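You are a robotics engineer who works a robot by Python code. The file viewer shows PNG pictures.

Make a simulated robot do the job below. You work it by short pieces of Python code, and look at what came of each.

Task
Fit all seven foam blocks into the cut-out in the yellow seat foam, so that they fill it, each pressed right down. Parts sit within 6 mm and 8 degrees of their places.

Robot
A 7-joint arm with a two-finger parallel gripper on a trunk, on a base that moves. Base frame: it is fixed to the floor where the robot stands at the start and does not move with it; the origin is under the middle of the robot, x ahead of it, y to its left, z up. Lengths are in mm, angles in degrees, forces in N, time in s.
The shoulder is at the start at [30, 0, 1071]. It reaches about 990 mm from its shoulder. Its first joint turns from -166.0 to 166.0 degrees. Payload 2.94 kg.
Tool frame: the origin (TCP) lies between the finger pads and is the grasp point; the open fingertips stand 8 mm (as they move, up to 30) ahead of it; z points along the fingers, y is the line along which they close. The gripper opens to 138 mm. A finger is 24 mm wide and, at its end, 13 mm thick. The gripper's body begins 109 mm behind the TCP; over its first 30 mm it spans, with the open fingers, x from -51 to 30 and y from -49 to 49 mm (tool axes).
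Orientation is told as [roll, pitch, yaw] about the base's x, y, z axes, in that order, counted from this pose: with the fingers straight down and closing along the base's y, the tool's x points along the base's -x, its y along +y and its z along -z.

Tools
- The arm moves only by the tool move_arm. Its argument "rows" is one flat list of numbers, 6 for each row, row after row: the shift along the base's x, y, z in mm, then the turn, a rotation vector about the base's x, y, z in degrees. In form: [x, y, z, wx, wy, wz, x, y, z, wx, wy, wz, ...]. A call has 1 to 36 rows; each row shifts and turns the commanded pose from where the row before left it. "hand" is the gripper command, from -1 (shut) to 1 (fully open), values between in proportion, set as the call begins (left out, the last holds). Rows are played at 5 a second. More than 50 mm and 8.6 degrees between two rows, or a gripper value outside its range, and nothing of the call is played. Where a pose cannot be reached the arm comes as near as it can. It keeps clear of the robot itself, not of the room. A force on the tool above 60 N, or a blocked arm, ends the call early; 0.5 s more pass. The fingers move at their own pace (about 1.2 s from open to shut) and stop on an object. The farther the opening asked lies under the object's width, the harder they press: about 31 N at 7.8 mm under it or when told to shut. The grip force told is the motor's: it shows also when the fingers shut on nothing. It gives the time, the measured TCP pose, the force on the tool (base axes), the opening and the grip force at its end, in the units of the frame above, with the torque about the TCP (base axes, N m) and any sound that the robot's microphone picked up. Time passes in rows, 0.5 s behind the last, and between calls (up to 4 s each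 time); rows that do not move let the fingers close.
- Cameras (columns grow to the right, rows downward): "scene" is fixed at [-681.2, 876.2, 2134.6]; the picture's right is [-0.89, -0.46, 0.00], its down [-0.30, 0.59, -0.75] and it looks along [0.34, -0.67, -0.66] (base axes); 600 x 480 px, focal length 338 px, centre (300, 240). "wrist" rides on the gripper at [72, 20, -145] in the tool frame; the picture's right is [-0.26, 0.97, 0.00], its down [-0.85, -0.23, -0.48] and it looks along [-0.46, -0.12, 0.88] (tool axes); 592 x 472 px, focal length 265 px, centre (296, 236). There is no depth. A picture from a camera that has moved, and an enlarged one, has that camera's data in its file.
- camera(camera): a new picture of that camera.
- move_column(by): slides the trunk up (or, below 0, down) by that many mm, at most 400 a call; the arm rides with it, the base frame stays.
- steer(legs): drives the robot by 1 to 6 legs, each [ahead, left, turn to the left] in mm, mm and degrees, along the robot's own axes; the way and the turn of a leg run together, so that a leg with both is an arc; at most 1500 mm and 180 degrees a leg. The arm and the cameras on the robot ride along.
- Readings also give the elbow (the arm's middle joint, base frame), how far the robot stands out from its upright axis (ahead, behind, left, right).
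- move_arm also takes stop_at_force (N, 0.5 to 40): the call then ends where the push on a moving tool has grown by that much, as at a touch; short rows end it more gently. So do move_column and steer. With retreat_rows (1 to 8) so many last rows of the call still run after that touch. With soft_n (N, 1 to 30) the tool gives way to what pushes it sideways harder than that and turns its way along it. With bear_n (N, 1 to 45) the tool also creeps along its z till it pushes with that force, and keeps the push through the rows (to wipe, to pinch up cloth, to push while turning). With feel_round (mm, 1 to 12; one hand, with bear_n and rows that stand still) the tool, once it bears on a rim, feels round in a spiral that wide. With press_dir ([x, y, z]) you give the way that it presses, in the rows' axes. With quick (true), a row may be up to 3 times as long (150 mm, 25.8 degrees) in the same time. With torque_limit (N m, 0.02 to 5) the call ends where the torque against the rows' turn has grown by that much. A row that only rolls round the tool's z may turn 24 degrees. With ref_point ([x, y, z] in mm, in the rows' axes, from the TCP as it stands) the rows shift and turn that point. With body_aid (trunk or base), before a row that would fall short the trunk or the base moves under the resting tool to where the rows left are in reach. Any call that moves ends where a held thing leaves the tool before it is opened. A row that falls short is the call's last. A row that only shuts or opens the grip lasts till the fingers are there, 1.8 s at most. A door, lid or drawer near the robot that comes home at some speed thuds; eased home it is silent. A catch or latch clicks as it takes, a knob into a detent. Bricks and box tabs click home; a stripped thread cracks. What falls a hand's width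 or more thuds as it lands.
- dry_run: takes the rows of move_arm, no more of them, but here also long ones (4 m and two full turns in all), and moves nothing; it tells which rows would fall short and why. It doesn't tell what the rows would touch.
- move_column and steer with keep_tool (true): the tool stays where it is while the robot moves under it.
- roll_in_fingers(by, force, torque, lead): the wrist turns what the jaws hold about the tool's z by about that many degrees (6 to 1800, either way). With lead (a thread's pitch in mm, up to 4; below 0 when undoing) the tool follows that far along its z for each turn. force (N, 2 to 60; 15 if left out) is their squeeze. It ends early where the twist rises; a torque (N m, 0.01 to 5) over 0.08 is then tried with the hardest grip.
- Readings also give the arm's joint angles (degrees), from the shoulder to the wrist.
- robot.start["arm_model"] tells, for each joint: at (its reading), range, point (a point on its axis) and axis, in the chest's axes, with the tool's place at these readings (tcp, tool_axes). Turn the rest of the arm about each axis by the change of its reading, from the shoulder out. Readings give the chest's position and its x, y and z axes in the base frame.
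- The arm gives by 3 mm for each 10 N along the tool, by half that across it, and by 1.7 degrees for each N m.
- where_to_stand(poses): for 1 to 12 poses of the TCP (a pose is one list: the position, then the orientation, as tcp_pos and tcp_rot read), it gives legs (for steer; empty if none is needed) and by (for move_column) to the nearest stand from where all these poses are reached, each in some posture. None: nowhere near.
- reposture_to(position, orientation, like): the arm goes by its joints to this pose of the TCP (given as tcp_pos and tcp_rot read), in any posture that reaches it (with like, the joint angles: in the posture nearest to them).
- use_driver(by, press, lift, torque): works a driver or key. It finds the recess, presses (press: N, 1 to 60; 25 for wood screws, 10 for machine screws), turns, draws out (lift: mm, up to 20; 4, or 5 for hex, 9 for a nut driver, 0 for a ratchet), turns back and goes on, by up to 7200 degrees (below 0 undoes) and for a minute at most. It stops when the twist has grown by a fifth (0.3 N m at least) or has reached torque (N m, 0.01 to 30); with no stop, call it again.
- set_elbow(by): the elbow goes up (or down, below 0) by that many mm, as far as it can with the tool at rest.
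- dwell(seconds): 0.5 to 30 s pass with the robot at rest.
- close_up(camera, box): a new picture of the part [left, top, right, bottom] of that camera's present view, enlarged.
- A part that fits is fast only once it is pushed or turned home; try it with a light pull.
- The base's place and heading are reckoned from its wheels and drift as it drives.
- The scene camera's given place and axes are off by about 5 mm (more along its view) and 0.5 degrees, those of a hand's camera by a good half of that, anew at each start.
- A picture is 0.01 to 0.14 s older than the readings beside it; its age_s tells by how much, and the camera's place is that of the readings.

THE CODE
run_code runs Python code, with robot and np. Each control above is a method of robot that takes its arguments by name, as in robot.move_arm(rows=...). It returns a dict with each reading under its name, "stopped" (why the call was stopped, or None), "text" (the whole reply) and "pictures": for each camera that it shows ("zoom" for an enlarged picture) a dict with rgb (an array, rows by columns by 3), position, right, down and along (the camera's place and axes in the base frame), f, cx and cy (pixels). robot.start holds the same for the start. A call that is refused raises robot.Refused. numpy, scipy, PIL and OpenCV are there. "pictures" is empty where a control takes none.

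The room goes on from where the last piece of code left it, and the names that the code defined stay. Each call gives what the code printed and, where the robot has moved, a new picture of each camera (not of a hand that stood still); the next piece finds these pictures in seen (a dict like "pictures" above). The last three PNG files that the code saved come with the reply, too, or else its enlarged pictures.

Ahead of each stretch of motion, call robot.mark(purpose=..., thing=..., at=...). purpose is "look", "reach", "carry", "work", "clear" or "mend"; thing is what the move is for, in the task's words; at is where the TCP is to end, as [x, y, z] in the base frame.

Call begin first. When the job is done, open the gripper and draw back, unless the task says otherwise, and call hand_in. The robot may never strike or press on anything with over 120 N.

Request:
begin()

```text
The code runs in /workdir/runs/start0.
t: 0.0
tcp_pos: [379.1, -209.4, 1166.2]
tcp_rot: [0.0, 0.0, 0.1]
ft_force: [0.2, 0.6, -0.2]
wrist_torque: [0.02, 0.0, 0.01]
width: 137.8
grip_force: 0.1
joint angles: [8.4, 3.6, -23.9, 90.7, 1.5, 86.0, -32.3]
elbow: [80.8, -21.9, 1431.6]
trunk travel left (down, up): [-291.0, 162.0]
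robot x, y, heading: [-1.3, 2.2, 0.0]
stands out: [430.0, 283.0, 283.0, 302.0]
chest position: [-0.2, 0.3, 1072.4]
chest axes: [[1.0, 0.0, 0.0], [0.0, 1.0, 0.0], [0.0, 0.0, 1.0]]
at 0 s; pictures: scene, wrist
```

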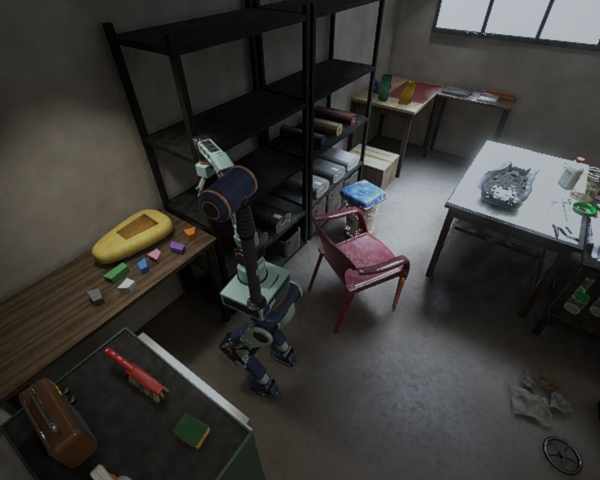

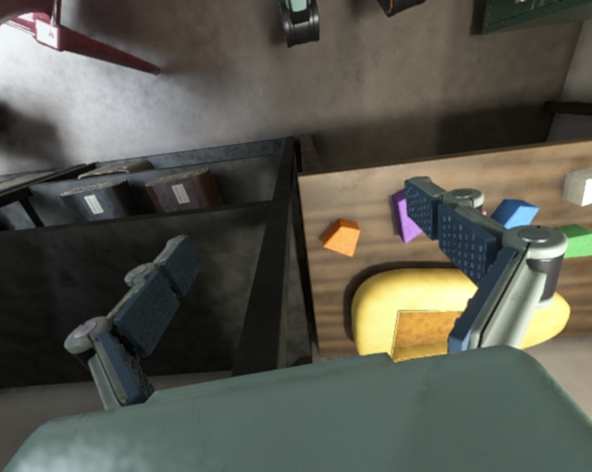

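```python
print(robot.start.keys())
for k,v in robot.start.items():
    if k not in('pictures',): print(k,v)
for c,p in robot.start['pictures'].items():
    print(c,{k:v for k,v in p.items() if k!='rgb'})
z1=robot.close_up(camera='scene',box=[80,195,210,315])
z2=robot.close_up(camera='wrist',box=[300,150,592,380])
print({k:v for k,v in z1['pictures']['zoom'].items() if k!='rgb'}, z1['pictures']['zoom']['rgb'].shape)
```

```text
dict_keys(['stopped', 'text', 't', 'tcp_pos', 'tcp_rot', 'ft_force', 'wrist_torque', 'width', 'grip_force', 'joint angles', 'elbow', 'trunk travel left (down, up)', 'robot x, y, heading', 'stands out', 'chest position', 'chest axes', 'pictures', 'arm_model'])
stopped None
text t: 0.0
tcp_pos: [379.1, -209.4, 1166.2]
tcp_rot: [0.0, 0.0, 0.1]
ft_force: [0.2, 0.6, -0.2]
wrist_torque: [0.02, 0.0, 0.01]
width: 137.8
grip_force: 0.1
joint angles: [8.4, 3.6, -23.9, 90.7, 1.5, 86.0, -32.3]
elbow: [80.8, -21.9, 1431.6]
trunk travel left (down, up): [-291.0, 162.0]
robot x, y, heading: [-1.3, 2.2, 0.0]
stands out: [430.0, 283.0, 283.0, 302.0]
chest position: [-0.2, 0.3, 1072.4]
chest axes: [[1.0, 0.0, 0.0], [0.0, 1.0, 0.0], [0.0, 0.0, 1.0]]
t 0.0
tcp_pos [379.1, -209.4, 1166.2]
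tcp_rot [0.0, 0.0, 0.1]
ft_force [0.2, 0.6, -0.2]
wrist_torque [0.02, 0.0, 0.01]
width 137.8
grip_force 0.1
joint angles [8.4, 3.6, -23.9, 90.7, 1.5, 86.0, -32.3]
elbow [80.8, -21.9, 1431.6]
trunk travel left (down, up) [-291.0, 162.0]
robot x, y, heading [-1.3, 2.2, 0.0]
stands out [430.0, 283.0, 283.0, 302.0]
chest position [-0.2, 0.3, 1072.4]
chest axes [[1.0, 0.0, 0.0], [0.0, 1.0, 0.0], [0.0, 0.0, 1.0]]
arm_model {'at': [8.37, 3.6, -23.89, 90.75, 1.47, 85.96, -32.32], 'range': [[-164.0, 164.0], [-84.0, 118.0], [-147.0, 147.0], [2.0, 147.0], [-164.0, 164.0], [-115.0, 115.0], [-172.0, 172.0]], 'point': [[30.0, 0.0, -140.0], [30.0, 0.0, 0.0], [36.7, -1.0, 107.8], [81.2, -21.5, 357.3], [178.1, -81.8, 383.6], [378.8, -208.7, 366.8], [378.8, -208.7, 296.8]], 'axis': [[0.0, 0.0, -1.0], [0.1455, 0.9894, 0.0], [0.0621, -0.0091, 0.998], [0.5329, 0.8458, -0.0254], [0.843, -0.5333, -0.0703], [0.5346, 0.8451, 0.0001], [0.0001, 0.0001, -1.0]], 'slides': [False, False, False, False, False, False, False], 'tcp': [378.8, -208.7, 94.8], 'tool_axes': [[-1.0, -0.0001, -0.0001], [-0.0001, 1.0, 0.0001], [0.0001, 0.0001, -1.0]]}
scene {'position': array([-681.2,  876.2, 2134.6]), 'right': array([-0.8884, -0.4591,  0.    ]), 'down': array([-0.3041,  0.5884, -0.7492]), 'along': array([ 0.344 , -0.6656, -0.6623]), 'f': 338.5, 'cx': 300.0, 'cy': 240.0, 'age_s': 0.094}
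wrist {'position': array([ 306.7, -190.2, 1310.6]), 'right': array([ 2.600e-01,  9.656e-01, -9.000e-04]), 'down': array([ 0.849 , -0.2281,  0.4767]), 'along': array([ 0.46  , -0.1247, -0.879 ]), 'f': 264.6, 'cx': 296.0, 'cy': 236.0, 'age_s': 0.047}
{'position': array([-681.2,  876.2, 2134.6]), 'right': array([-0.8884, -0.4591,  0.    ]), 'down': array([-0.3041,  0.5884, -0.7492]), 'along': array([ 0.344 , -0.6656, -0.6623]), 'f': 1354.1, 'cx': 920.0, 'cy': 180.0, 'age_s': 0.094} (480, 600, 3)
at 0 s; pictures: 002_zoom.png, 003_zoom.png
```

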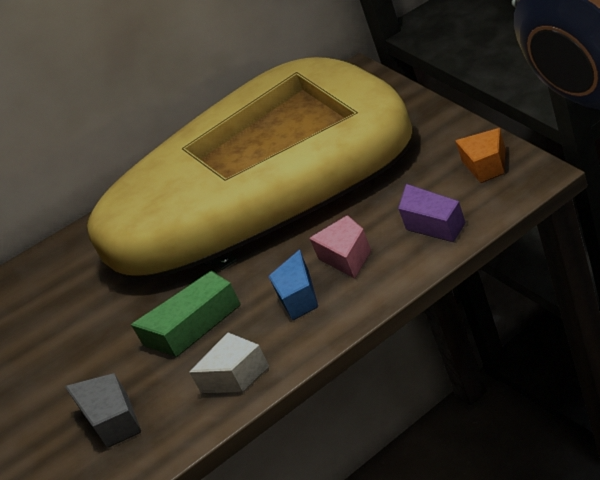

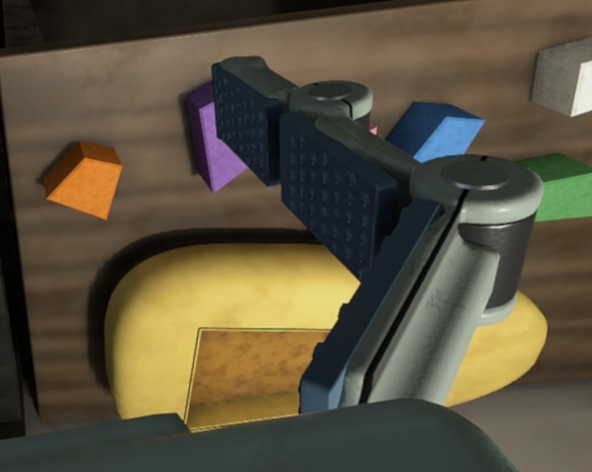

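```python
import cv2, pickle
from PIL import Image
from scipy.spatial.transform import Rotation as Rot
def ray(p,u,v):
    d=np.array(p['along'])+np.array(p['right'])*(u-p['cx'])/p['f']+np.array(p['down'])*(v-p['cy'])/p['f']
    return d/np.linalg.norm(d)
def onz(p,u,v,z):
    d=ray(p,u,v); o=np.array(p['position']); return o+d*(z-o[2])/d[2]
def proj(p,X):
    X=np.asarray(X,float); d=X-np.array(p['position'])
    zz=d@np.array(p['along'])
    return np.stack([p['cx']+p['f']*(d@np.array(p['right']))/zz,p['cy']+p['f']*(d@np.array(p['down']))/zz],-1)
def tri(obs):
    A=np.zeros((3,3));b=np.zeros(3)
    for p,u,v in obs:
        d=ray(p,u,v);M=np.eye(3)-np.outer(d,d);A+=M;b+=M@np.array(p['position'])
    X=np.linalg.solve(A,b)
    return X,[float(np.linalg.norm(np.cross(X-np.array(p['position']),ray(p,u,v)))) for p,u,v in obs]
def zoom(cam,box): return robot.close_up(camera=cam,box=[float(b) for b in box])['pictures']['zoom']
def save(p,name,s=1):
    im=p['rgb'] if isinstance(p,dict) else p
    im=Image.fromarray(np.clip(im,0,255).astype(np.uint8))
    if s!=1: im=im.resize((int(im.width*s),int(im.height*s)),Image.BICUBIC)
    im.save(name)
S0=z1['pictures']['zoom']; W0=z2['pictures']['zoom']
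print(tri([(S0,456,143),(W0,108,220)]))
print(tri([(S0,501,128),(W0,47,199)]))
print(tri([(S0,357,113),(W0,199,328)]))
print(tri([(S0,585,174),(W0,0,58)]))
SA=zoom('scene',[105,195,205,275]); SB=zoom('scene',[75,240,175,320])
save(SA,'a.png',2);save(SB,'b.png',2)
WA=zoom('wrist',[300,190,430,294]); save(WA,'c.png',1.5)
print(SA['f'],SA['rgb'].shape)
```

```text
(array([ 611.40975156, -155.75658894,  871.49156756]), [0.12813573361154187, 0.12813573361153952])
(array([ 569.74107582, -207.60885704,  877.34828357]), [0.3558484946613535, 0.35584849466122903])
(array([721.05360936, -95.0645707 , 927.59562219]), [2.584842968373605, 2.584842968373501])
(array([ 439.07826395, -220.37781473,  830.62667166]), [2.1117155701814023, 2.1117155701812362])
2031.2 (480, 600, 3)
at 0 s; pictures: a.png, b.png, c.png
```

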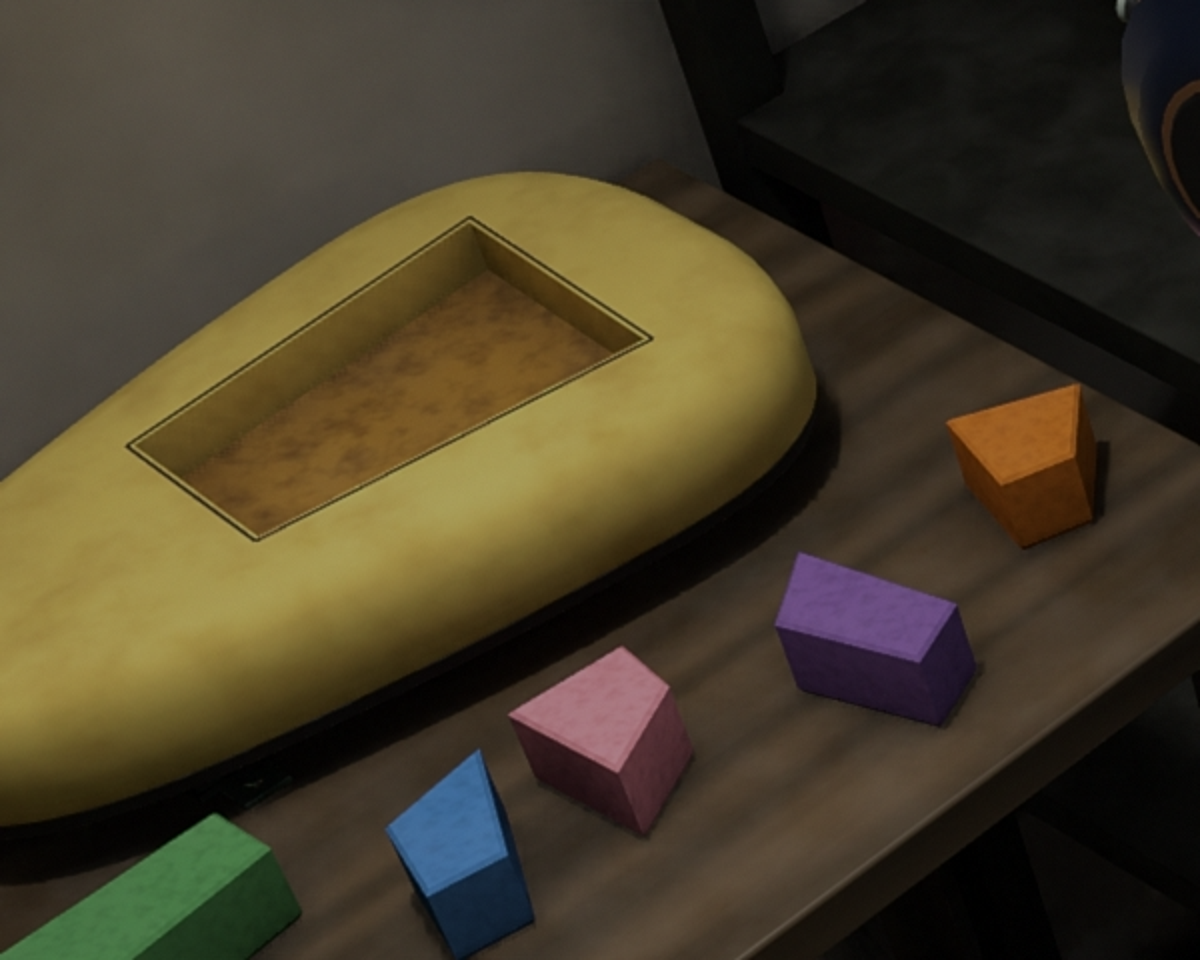

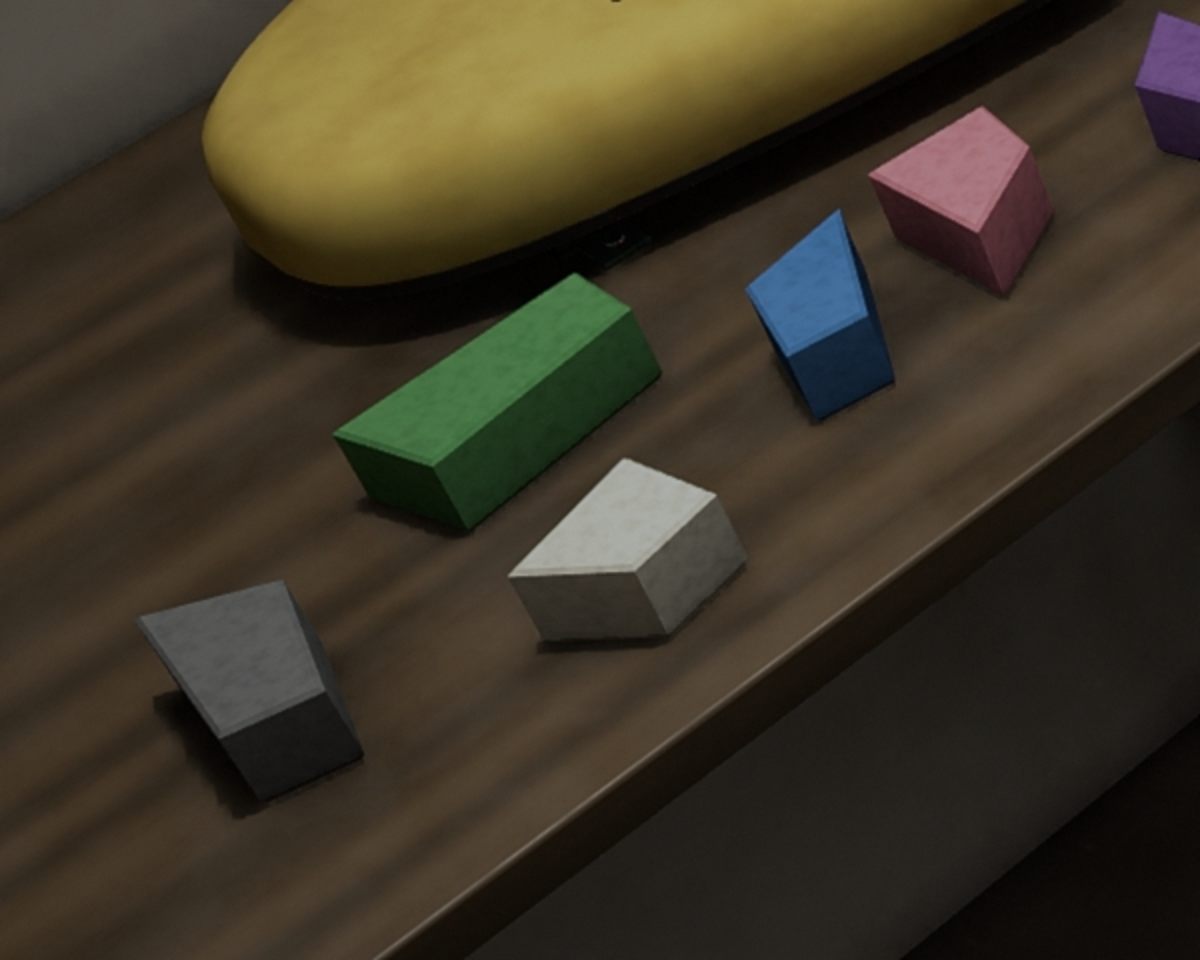

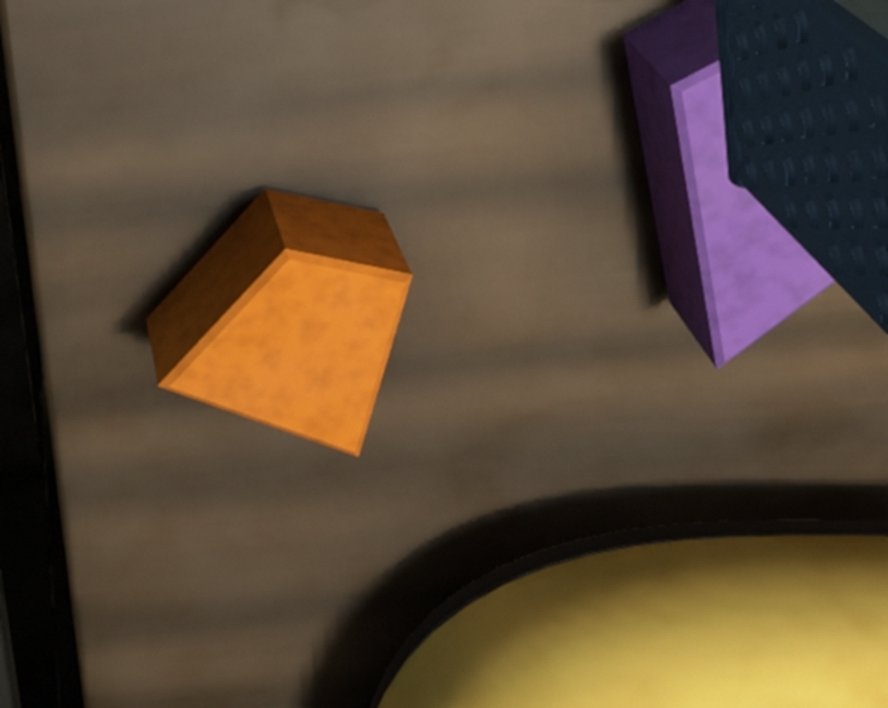

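```python
np.set_printoptions(precision=1,suppress=True)
a=lambda u,v:(SA,u/2,v/2); b=lambda u,v:(SB,u/2,v/2); c=lambda u,v:(WA,u/1.5,v/1.5)
for o in [[a(947,424),c(360,457)],[a(1080,383),c(158,386)],[a(1076,459),c(286,248)],[a(1003,486),c(412,273)],[a(1024,546),c(384,212)],[a(1092,519),c(267,188)],[a(799,552),c(718,367)],[a(957,604),c(671,85)],[a(976,668),c(625,38)]]:
    print(tri(o))
pix={'orange':[a(947,424),a(1080,383),a(1076,459),a(1003,486)],
'purple':[a(799,552),a(957,604),a(920,661),a(775,626)],
'pink':[a(509,715),a(622,646),a(670,687),a(618,772)],
'blue':[b(746,290),b(840,209),b(867,316),b(788,357)],
'green':[b(333,435),b(577,274),b(631,309),b(435,466)],
'white':[b(508,576),b(625,458),b(717,494),b(637,571)],
'grey':[b(136,619),b(284,581),b(326,692),b(221,739)]}
def info(P):
    P=np.array(P)[:,:2]
    n=len(P);A=0.5*sum(P[i,0]*P[(i+1)%n,1]-P[i,1]*P[(i+1)%n,0] for i in range(n))
    L=[np.linalg.norm(P[(i+1)%n]-P[i]) for i in range(n)]
    an=[np.degrees(np.arccos((P[i-1]-P[i])@(P[(i+1)%n]-P[i])/L[i]/L[i-1])) for i in range(n)]
    return round(A),np.array(L),np.array(an)
B0={}
for k,v in pix.items():
    P=np.array([onz(*o,875) for o in v])[::-1];B0[k]=P[:,:2]
    print(k,P[:,:2].tolist().__len__(),P.mean(0),info(P))
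print(sum(info(P)[0] for P in B0.values()))
H0=np.array([onz(*o,927) for o in [a(136,446),a(470,222),a(644,339),a(257,536)]])[::-1]
print(H0,info(H0))
for z in (880,885,890,895,900):
    print(z,proj(SA,[*H0[2,:2],z])*2)
```

```text
(array([ 611. , -156.7,  873.4]), [0.9203747514196156, 0.9203747514200764])
(array([ 570.5, -207.6,  877.3]), [1.228028083437382, 1.2280280834373993])
(array([ 538.7, -165.2,  873.3]), [0.602924695822231, 0.6029246958220156])
(array([ 555.3, -133.3,  873.8]), [1.0078963157622516, 1.007896315762312])
(array([ 553.9, -133.6,  836.3]), [0.36231318811580526, 0.36231318811567803])
(array([ 538.2, -164.8,  835.5]), [0.7114235219326763, 0.7114235219326409])
(array([609. , -54.1, 871.9]), [1.5165749059415903, 1.5165749059416125])
(array([519.1, -60.2, 872.3]), [1.0276532647873764, 1.0276532647874908])
(array([520.1, -59.9, 832. ]), [0.19825041317360625, 0.19825041317349765])
orange 4 [ 569.5 -165.3  875. ] (2891, array([36. , 58.6, 65.1, 59.9]), array([ 96.5, 112.1,  72.5,  78.9]))
purple 4 [553.4 -34.9 875. ] (3516, array([76.1, 38.9, 90.4, 51. ]), array([111.8,  82.5, 103.1,  62.6]))
pink 4 [612.1  65.7 875. ] (2911, array([54.6, 40.5, 57.8, 70.1]), array([ 65.5, 125.4,  86.8,  82.3]))
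blue 4 [612.1 155.6 875. ] (2526, array([35.1, 74. , 55.3, 51.3]), array([ 85.4, 106.1,  52.7, 115.8]))
green 4 [695.5 250.2 875. ] (4833, array([101.8,  38. , 114.5,  52.7]), array([98.2, 96.5, 90.7, 74.6]))
white 4 [578.7 287.2 875. ] (2706, array([44.7, 49.6, 67.7, 51.1]), array([115.6,  90.9,  86.1,  67.4]))
grey 4 [657.2 405.7 875. ] (3465, array([38.4, 70.3, 54. , 85.8]), array([ 98.6,  90.6, 105. ,  65.8]))
22848
[[ 778.8   89.9  927. ]
 [ 728.6  -95.4  927. ]
 [ 872.7 -124.7  927. ]
 [ 878.5   70.8  927. ]] (23884, array([191.9, 147. , 195.6, 101.5]), array([94.3, 86.4, 80.2, 99.1]))
880 [498.5 297. ]
885 [495.5 289.1]
890 [492.5 281.2]
895 [489.4 273.2]
900 [486.4 265.3]
at 0 s; pictures: none, as the robot has not moved
```

```python
import itertools, time
def R2(t): return np.array([[np.cos(t),-np.sin(t)],[np.sin(t),np.cos(t)]])
def offset(P,d):
    n=len(P);out=[]
    for i in range(n):
        e0=P[i]-P[i-1];e1=P[(i+1)%n]-P[i]
        n0=np.array([e0[1],-e0[0]])/np.linalg.norm(e0);n1=np.array([e1[1],-e1[0]])/np.linalg.norm(e1)
        out.append(P[i]+np.linalg.solve(np.array([n0,n1]),[d,d]))
    return np.array(out)
def normals(P):
    e=np.roll(P,-1,0)-P;n=np.stack([e[:,1],-e[:,0]],1);return n/np.linalg.norm(n,axis=1)[:,None]
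def sep(P,Q):
    n=normals(P);s1=((Q@n.T).min(0)-(P*n).sum(1)).max()
    n=normals(Q);s2=((P@n.T).min(0)-(Q*n).sum(1)).max()
    return max(s1,s2)
def inside(P,H):
    n=normals(H);return ((H*n).sum(1)-(P@n.T).max(0))
def cent(P):
    Q=np.roll(P,-1,0);c=P[:,0]*Q[:,1]-P[:,1]*Q[:,0];return ((P+Q)*c[:,None]).sum(0)/(3*c.sum())
def solve(B,H,tol=4.0):
    names=list(B);sols=[];seen_=set()
    def edges(placed):
        # directed edges with the free side on the left
        E=[(H[i],H[(i+1)%len(H)]) for i in range(len(H))]
        for k,P in placed.items(): E+=[(P[(i+1)%len(P)],P[i]) for i in range(len(P))]
        return E
    def free(x,placed):
        if inside(x[None],H).min()<0.5: return False
        return all(inside(x[None],P).min()<-0.5 for P in placed.values())
    def corners(placed):
        E=edges(placed);C=[]
        for (p0,p1) in E:
            d=(p1-p0);L=np.linalg.norm(d);d=d/L
            for (q0,q1) in E:
                e=(q1-q0);M=np.linalg.norm(e);e=e/M
                cr=e[0]*d[1]-e[1]*d[0]
                if cr<0.3: continue
                s,t=np.linalg.solve(np.array([d,-e]).T,q0-p0)
                if -7<s<L-6 and 6<t<M+7:
                    x=p0+s*d;bis=(d-e)/np.linalg.norm(d-e)
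                    if free(x+bis*12,placed): C.append((np.degrees(np.arccos(-d@e)),x,d))
        return C
    def rec(placed):
        if len(placed)==len(names): sols.append(dict(placed));return
        C=corners(placed)
        if not C: return
        ang,x,d=min(C,key=lambda c:c[0])
        for k in names:
            if k in placed: continue
            P=B[k]
            for i in range(len(P)):
                e=P[(i+1)%len(P)]-P[i];th=np.arctan2(d[1],d[0])-np.arctan2(e[1],e[0])
                Q=(P-P[i])@R2(th).T+x
                if inside(Q,H).min()<-tol: continue
                if any(sep(Q,O)<-tol for O in placed.values()): continue
                placed[k]=Q;rec(placed);del placed[k]
    rec({});return sols
Bo={k:offset(v,0.5) for k,v in B0.items()}
for tol in (3,5,7):
    t=time.time();sols=solve(Bo,H0[:,:2],tol);print(tol,len(sols),time.time()-t)
    if sols: break
COL={'orange':(240,130,30),'purple':(150,80,200),'pink':(240,140,170),'blue':(50,120,230),'green':(60,170,70),'white':(225,225,215),'grey':(120,120,120)}
def draw(sol,H,s=3):
    im=np.full((560,720,3),40,np.uint8);c=H.mean(0)
    f=lambda P:np.round(np.stack([360-(P[:,1]-c[1])*s,280-(P[:,0]-c[0])*s],1)*16).astype(np.int32)
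    for k,P in sol.items():
        cv2.fillPoly(im,[f(P)],COL[k],cv2.LINE_AA,4)
    for k,P in sol.items():
        cv2.polylines(im,[f(P)],True,(0,0,0),1,cv2.LINE_AA,4)
        for i,q in enumerate(f(P*0.78+0.22*P.mean(0))//16): cv2.putText(im,str(i),(int(q[0])-5,int(q[1])+5),0,0.5,(0,0,0),1)
    cv2.polylines(im,[f(H)],True,(255,255,0),1,cv2.LINE_AA,4)
    return im
if sols: save(np.hstack([draw(s,H0[:,:2]) for s in sols[:3]]),'a.png')
```

```text
3 0 1.0227184295654297
5 1 2.348801851272583
at 0 s; pictures: a.png
```

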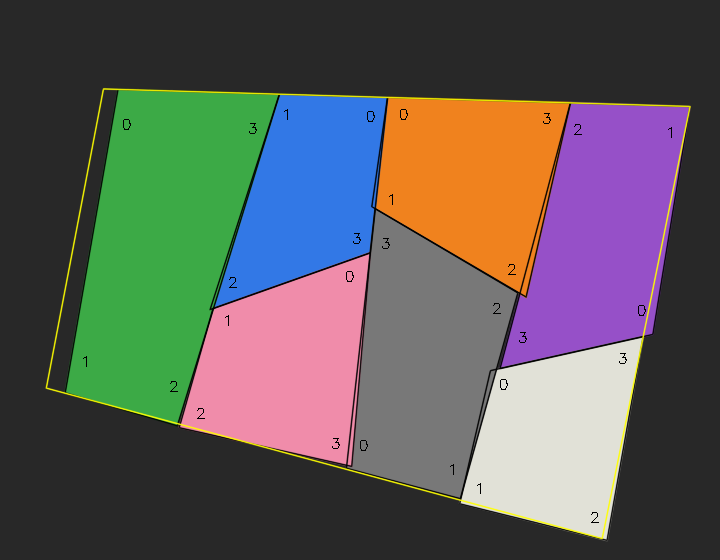

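```python
SOL0=sols[0]
GE={'green':(0,2),'blue':(1,3),'pink':(1,3),'orange':(0,2),'grey':(1,3),'purple':(0,2),'white':(0,2)}
def grasp(P,k):
    i,j=GE[k];n=normals(P);d=n[i]-n[j];d/=np.linalg.norm(d);t=np.array([d[1],-d[0]])
    s1=sorted([P[i]@t,P[(i+1)%4]@t]);s2=sorted([P[j]@t,P[(j+1)%4]@t])
    lo,hi=max(s1[0],s2[0]),min(s1[1],s2[1]);c=cent(P)
    s=np.clip(c@t,min(lo+13,(lo+hi)/2),max(hi-13,(lo+hi)/2))
    q=[np.linalg.solve(np.array([n[e],t]),[n[e]@P[e],s]) for e in (i,j)]
    return (q[0]+q[1])/2,np.degrees(np.arctan2(t[1],t[0])),np.linalg.norm(q[0]-q[1]),(round(lo-c@t,1),round(hi-c@t,1),round(s-c@t,1))
wrap=lambda a:(a+180)%360-180
ORDER=['white','purple','orange','grey','pink','blue','green']
poses=[]
for k in ORDER:
    g=grasp(B0[k],k);h=grasp(SOL0[k],k)
    fl=180 if abs(h[1])>90 else 0
    print(k,g[0],round(wrap(g[1]+fl),1),'->',h[0],round(wrap(h[1]+fl),1),'w',round(g[2],1),g[3])
    poses.append([*g[0],885,0,0,wrap(g[1]+fl)])
    if k in('purple','blue','white'):poses.append([*h[0],1030,0,0,wrap(h[1]+fl)])
    if k in('blue','orange'):poses.append([*h[0],960,0,0,wrap(h[1]+fl)])
print('table edge',onz(*b(380,958),833),onz(*b(1199,345),833),onz(S0,585,174,833),'back',onz(*a(665,160),833),onz(*b(0,222),833))
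poses=[[float(x) for x in p] for p in poses]
print(robot.where_to_stand(poses=poses)['text'])
Z=zoom('scene',[130,110,330,410]);save(Z['rgb']*1.6,'a.png',2)
Z2=zoom('scene',[165,125,265,205]);save(Z2['rgb']*1.3,'b.png',1.5)
WS=robot.camera(camera='wrist')['pictures']['wrist'];save(WS['rgb']*1.5,'c.png',2)
```

```text
white [578.8 287.3] 96.2 -> [762.2 -78.2] -11.5 w 48.1 (np.float64(-27.1), np.float64(17.6), np.float64(0.0))
purple [554.8 -34.4] -173.3 -> [830.6 -95.8] -12.0 w 42.5 (np.float64(-39.6), np.float64(29.5), np.float64(0.0))
orange [ 569.6 -165.4] 58.4 -> [849.5 -49.5] -10.5 w 57.2 (np.float64(-15.3), np.float64(20.6), np.float64(0.0))
grey [658.9 404.6] -21.7 -> [787.6 -37.1] -11.0 w 44.9 (np.float64(-27.9), np.float64(39.5), np.float64(0.0))
pink [612.4  66.2] 170.9 -> [786.5  11.9] -10.4 w 52.6 (np.float64(-26.2), np.float64(14.2), np.float64(0.0))
blue [614.2 155.4] 150.6 -> [843.2   0.9] -12.1 w 41.2 (np.float64(-14.7), np.float64(30.0), np.float64(0.0))
green [695.6 252.9] 86.4 -> [827.4  51.5] -13.5 w 45.1 (np.float64(-55.8), np.float64(45.8), np.float64(0.0))
table edge [528.3 465.6 833. ] [477.9  76.5 833. ] [ 435.  -219.3  833. ] back [ 942.4 -291.6  833. ] [1017.6  268.5  833. ]
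legs: [[300.0, 150.0, 0.0]]
by: 100.0
at 0 s; pictures: scene, wrist, a.png, b.png, c.png
```

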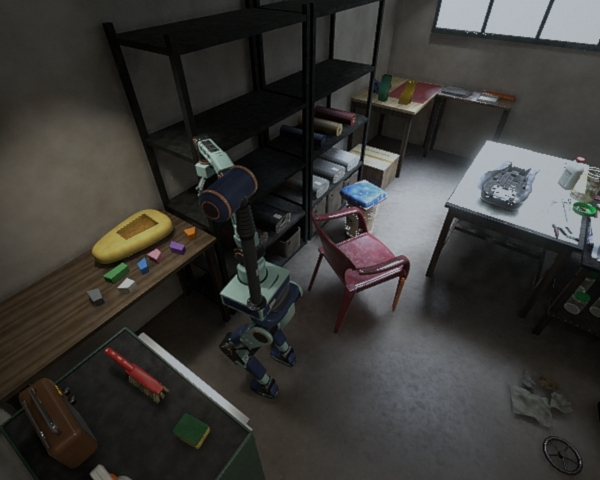

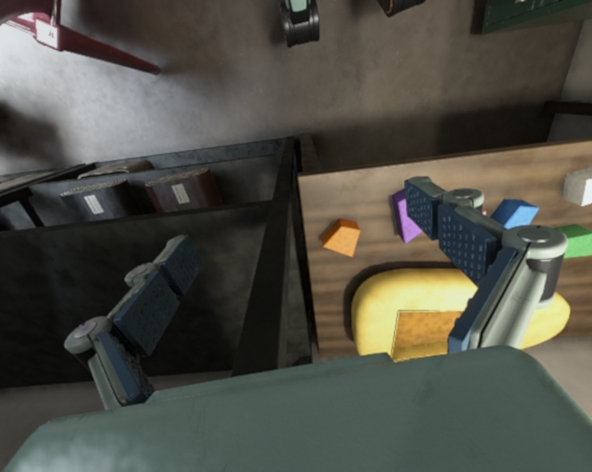

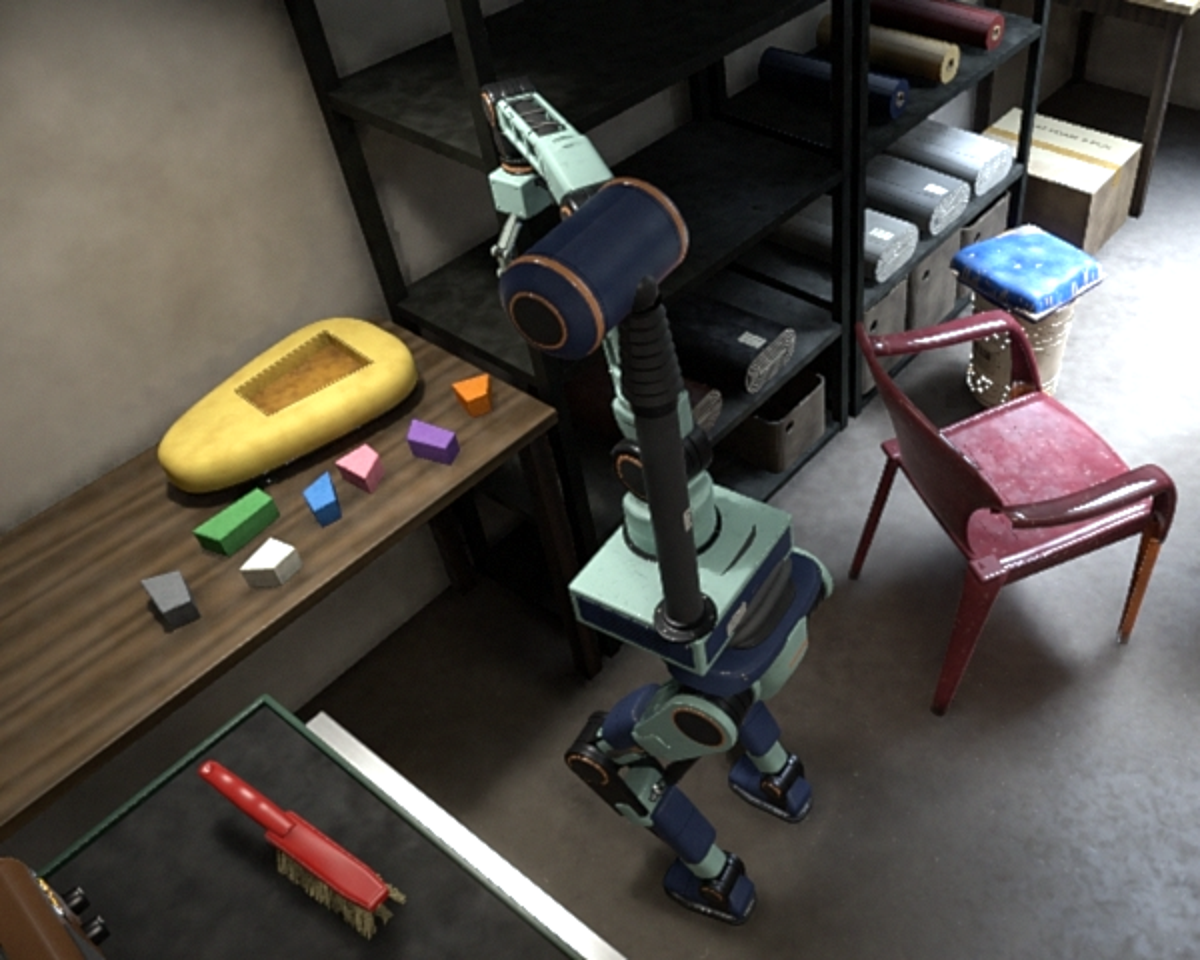

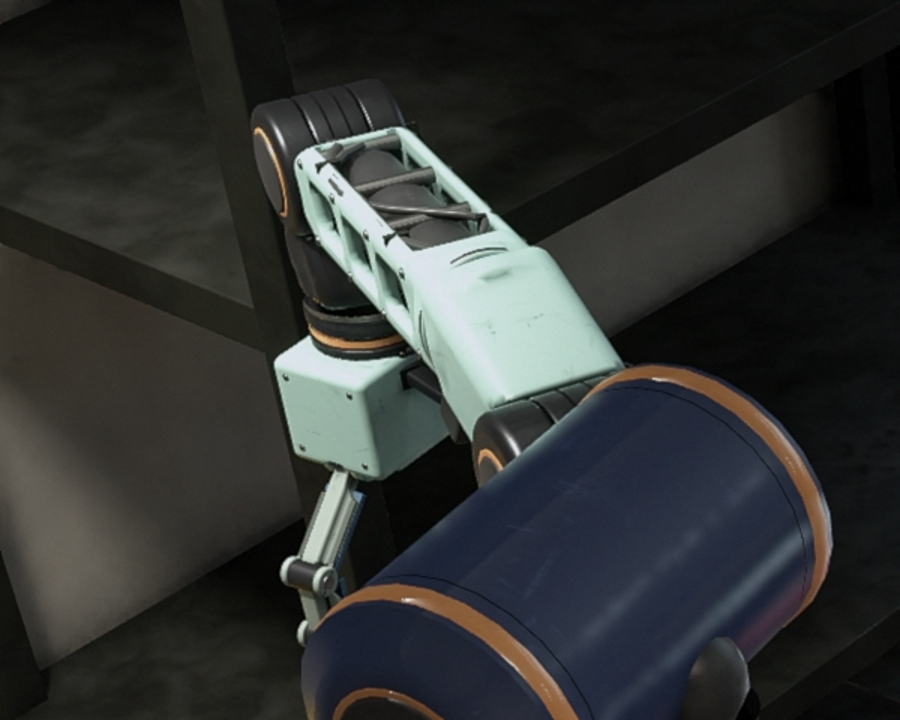

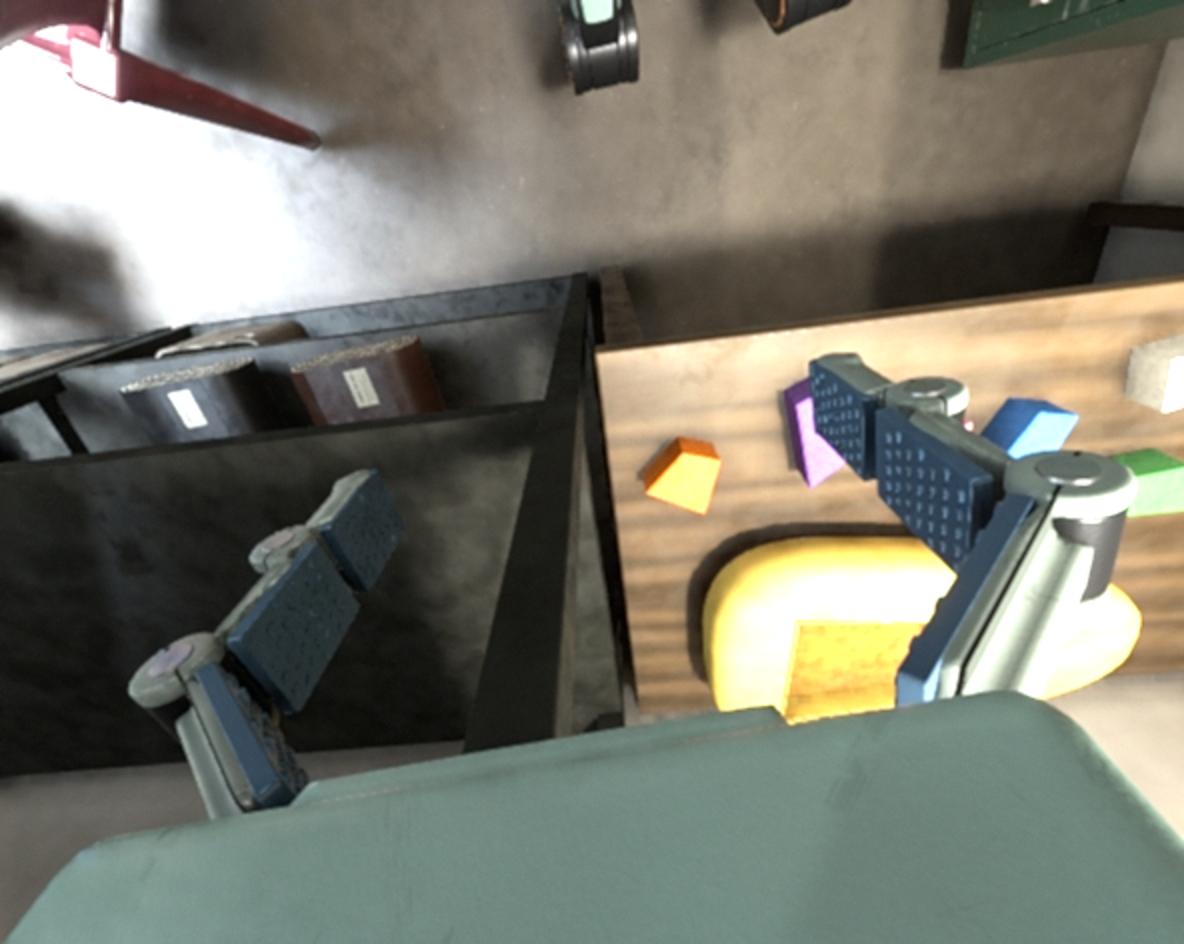

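```python
zz=lambda u,v:(Z,u/2,v/2); ww=lambda u,v:(WS,u/2,v/2)
print('left knee',tri([zz(580,738),ww(812,22)]))
print('right knee',onz(*ww(608,90),430))
print('table leg foot',onz(*ww(622,266),0),onz(*ww(602,270),0),onz(*zz(588,678),0))
print('cabinet foot',onz(*ww(965,68),0), 'top',[onz(*zz(322,712),z) for z in (800,900)],[onz(*zz(265,697),z) for z in (850,950)])
print('trunk top corners',[onz(*zz(u,v),931) for u,v in [(570,587),(700,668),(792,517)]])
print('shelf post',onz(*ww(585,275),0),onz(*ww(580,400),850),onz(*ww(548,402),850), 'shelf back corner',onz(*a(740,122),850))
def rows_between(p0,y0,p1,y1):
    d=np.array(p1,float)-np.array(p0,float);n=int(max(1,np.ceil(abs(y1-y0)/80)))
    return [*(d/n),0,0,(y1-y0)/n]*n
def drytest(st,seq):
    p=np.array([379.1,-209.4,1166.2]);y=0;rows=[]
    for q in seq:
        q3=np.array(q[:3])-np.array(st);rows+=rows_between(p,y,q3,q[3]);p=q3;y=q[3]
    return robot.dry_run(rows=[float(x) for x in rows])['text']
for st in [(230,30,0),(230,70,0),(250,120,0),(260,200,0)]:
    print(st)
    print(drytest(st,[(700,0,1100,0),(579,287,888,96),(762,-78,1020,-11),(555,-34,960,-173),(555,-34,888,-173),(830,-96,1020,-12),(570,-165,888,58),(850,-50,1020,-10),(659,405,888,-22),(787,-37,1020,-11)]))
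    for yy in (171,-189):
        print(yy,drytest(st,[(787,-37,1020,-11),(612,66,960,yy),(612,66,888,yy),(786,12,1020,-10),(614,155,888,151),(843,1,1020,-12)]))
```

```text
left knee (array([197.8, 131. , 426.7]), [4.024533884067888, 4.024533884067744])
right knee [ 202.3 -140.4  430. ]
table leg foot [ 484.3 -167.     0. ] [ 480.7 -214.1    0. ] [ 493. -195.    0.]
cabinet foot [301.6 579.2   0. ] top [array([354.1, 426.5, 800. ]), array([276.5, 460.2, 900. ])] [array([403.8, 462.1, 850. ]), array([319.3, 494.4, 950. ])]
trunk top corners [array([ 96.4, 159. , 931. ]), array([-141.7,  191.1,  931. ]), array([-119.2, -105.5,  931. ])]
shelf post [ 481.  -255.4    0. ] [ 471.9 -246.6  850. ] [ 466.1 -275.7  850. ] shelf back corner [ 910.7 -320.8  850. ]
(230, 30, 0)
every row is in reach
171 every row is in reach
-189 every row is in reach
(230, 70, 0)
every row is in reach
171 every row is in reach
-189 every row is in reach
(250, 120, 0)
every row is in reach
171 every row is in reach
-189 every row is in reach
(260, 200, 0)
every row is in reach
171 every row is in reach
-189 every row is in reach
at 0 s; pictures: scene, wrist
```

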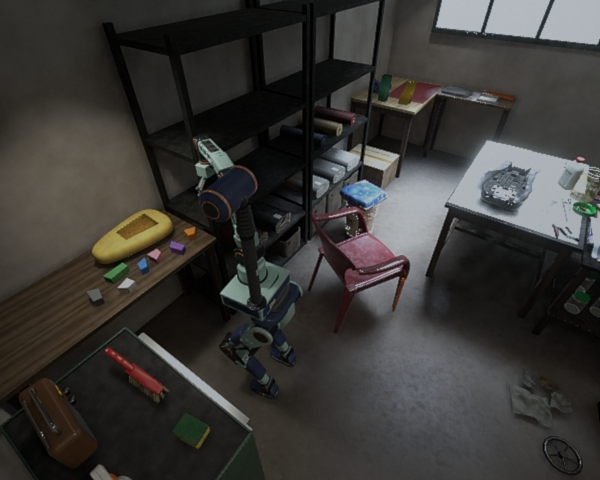

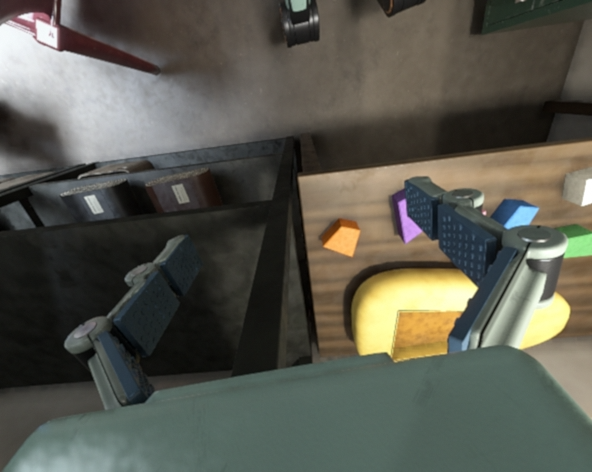

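```python
R0=np.diag([-1.,1,-1])
def Rtool(rpy): return Rot.from_euler('xyz',rpy,degrees=True).as_matrix()@R0
def brief(r):
    print('t',r['t'],'pos',r['tcp_pos'],'rot',r['tcp_rot'],'F',r['ft_force'],'T',r['wrist_torque'],'w',r['width'],'g',r['grip_force'],'stop',r['stopped'])
    print('   j',r['joint angles'],'chest',r['chest position'],'base',r['robot x, y, heading'])
    known=('t:','tcp_','ft_force:','wrist_torque:','width','grip_force','joint angles','elbow','trunk travel','robot x','stands out','chest')
    ex=[l for l in r['text'].split('\n') if not l.startswith(known)]
    if ex: print('   ',ex)
st=robot.start
Rt=Rtool(st['tcp_rot']);pw=st['pictures']['wrist']
CAMp=Rt.T@(pw['position']-np.array(st['tcp_pos']));CAMR=Rt.T@np.array([pw['right'],pw['down'],pw['along']]).T
def camat(pos,yaw):
    Rt=Rtool([0,0,yaw]);M=Rt@CAMR
    return dict(position=np.array(pos)+Rt@CAMp,right=M[:,0],down=M[:,1],along=M[:,2],f=264.6,cx=296,cy=236)
print(CAMp)
cc=camat([647,50,1166],0)
for k in B0: print(k,proj(cc,np.c_[B0[k],np.full(4,875)]).round().tolist())
print(proj(cc,H0))
robot.mark(purpose='reach',thing='white foam block',at=[407,-10,1166])
s=np.linspace(0,1,7);s=s*s*(3-2*s);d=np.array([407-379.1,-10+209.4,0])
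rows=[]
for i in range(6): rows+=[*(d*(s[i+1]-s[i])),0,0,0]
r=robot.move_arm(rows=[float(x) for x in rows]);brief(r)
robot.mark(purpose='reach',thing='white foam block',at=[647,50,1166])
r=robot.steer(legs=[[240,60,0]]);brief(r)
```

```text
[  72.4   19.3 -144.4]
orange [[164.0, 118.0], [139.0, 112.0], [126.0, 145.0], [168.0, 158.0]]
purple [[247.0, 113.0], [220.0, 57.0], [198.0, 75.0], [227.0, 139.0]]
pink [[313.0, 88.0], [283.0, 112.0], [284.0, 141.0], [321.0, 138.0]]
blue [[380.0, 80.0], [356.0, 78.0], [334.0, 131.0], [370.0, 119.0]]
green [[461.0, 119.0], [393.0, 137.0], [392.0, 162.0], [465.0, 152.0]]
white [[465.0, 21.0], [430.0, 36.0], [433.0, 77.0], [484.0, 55.0]]
grey [[566.0, 56.0], [541.0, 50.0], [511.0, 107.0], [537.0, 124.0]]
[[341.5 227.2]
 [222.9 227.2]
 [238.2 296.9]
 [341.2 277.5]]
t 1.7 pos [405.4, -10.2, 1165.5] rot [-0.3, 0.0, 0.1] F [0.4, -0.4, -0.2] T [0.02, -0.01, -0.01] w 137.8 g 0.0 stop None
   j [-6.7, -1.6, -8.0, 96.2, -0.4, 85.4, -1.2] chest [-0.3, 0.2, 1072.4] base [-1.3, 2.2, 0.0]
    ["joints allow a turn about the tool's z of: [170.0, -170.0]"]
t 3.8 pos [643.5, 50.4, 1165.1] rot [0.0, 0.0, 0.0] F [0.8, 0.7, 0.3] T [0.0, 0.01, 0.0] w 137.8 g 0.1 stop None
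   j [-6.6, -1.5, -8.1, 96.2, -0.2, 85.4, -1.4] chest [237.5, 59.7, 1070.7] base [237.7, 58.1, 0.1]
at 4 s; pictures: scene, wrist
```

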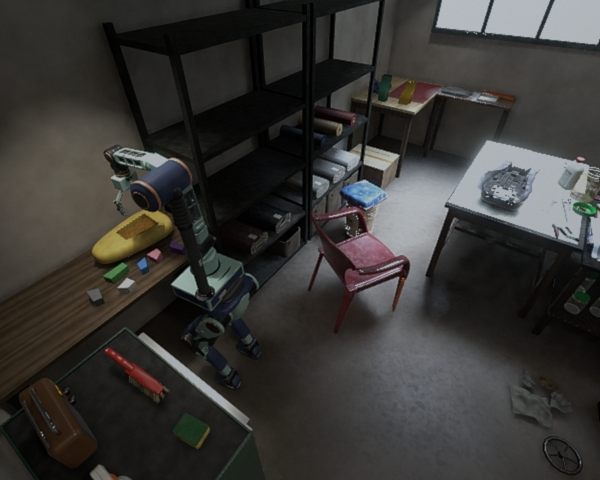

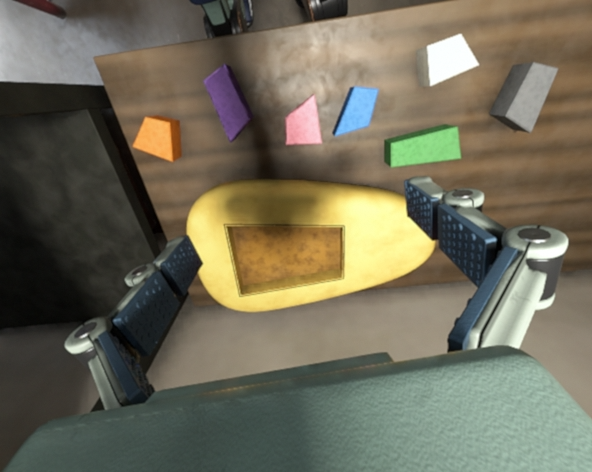

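```python
V1=seen['wrist'];R1=r
def zoomat(base,X,cam='wrist',minw=98.7,pad=1.25):
    uv=proj(base,X);lo,hi=uv.min(0),uv.max(0);c=(lo+hi)/2
    Hh,Ww=base['rgb'].shape[:2]
    w=min(Ww,max(minw,(hi[0]-lo[0])*pad,(hi[1]-lo[1])*pad*Ww/Hh));h=w*Hh/Ww
    c=np.clip(c,[w/2,h/2],[Ww-w/2,Hh-h/2])
    rr=robot.close_up(camera=cam,box=[float(c[0]-w/2),float(c[1]-h/2),float(c[0]+w/2),float(c[1]+h/2)])
    p=rr['pictures']['zoom'];p['tcp']=rr.get('tcp_pos');p['rot']=rr.get('tcp_rot');return p
def prism(P,z0,z1): return np.r_[np.c_[P,np.full(len(P),z0)],np.c_[P,np.full(len(P),z1)]]
Z1={k:zoomat(V1,prism(B0[k],833,875)) for k in B0}
Z1['hole']=zoomat(V1,H0,pad=1.15)
print({k:v for k,v in Z1['hole'].items() if k!='rgb'});print({k:v for k,v in V1.items() if k!='rgb'})
save(Z1['hole'],'a.png',2)
ks=list(B0)
save(np.vstack([np.hstack([Z1[k]['rgb'] for k in ks[:2]]),np.hstack([Z1[k]['rgb'] for k in ks[2:4]])]),'b.png')
save(np.vstack([np.hstack([Z1[k]['rgb'] for k in ks[4:6]]),np.hstack([Z1[k]['rgb'] for k in [ks[6],'hole']])]),'c.png')
```

```text
{'position': array([ 572.2,   68.6, 1309.6]), 'right': array([0.3, 1. , 0. ]), 'down': array([ 0.8, -0.2,  0.5]), 'along': array([ 0.5, -0.1, -0.9]), 'f': 1149.3, 'cx': 353.1, 'cy': 116.1, 'age_s': 0.055, 'tcp': None, 'rot': None}
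{'position': array([ 572.2,   68.6, 1309.6]), 'right': array([0.3, 1. , 0. ]), 'down': array([ 0.8, -0.2,  0.5]), 'along': array([ 0.5, -0.1, -0.9]), 'f': 264.6, 'cx': 296.0, 'cy': 236.0, 'age_s': 0.055}
at 4 s; pictures: a.png, b.png, c.png
```

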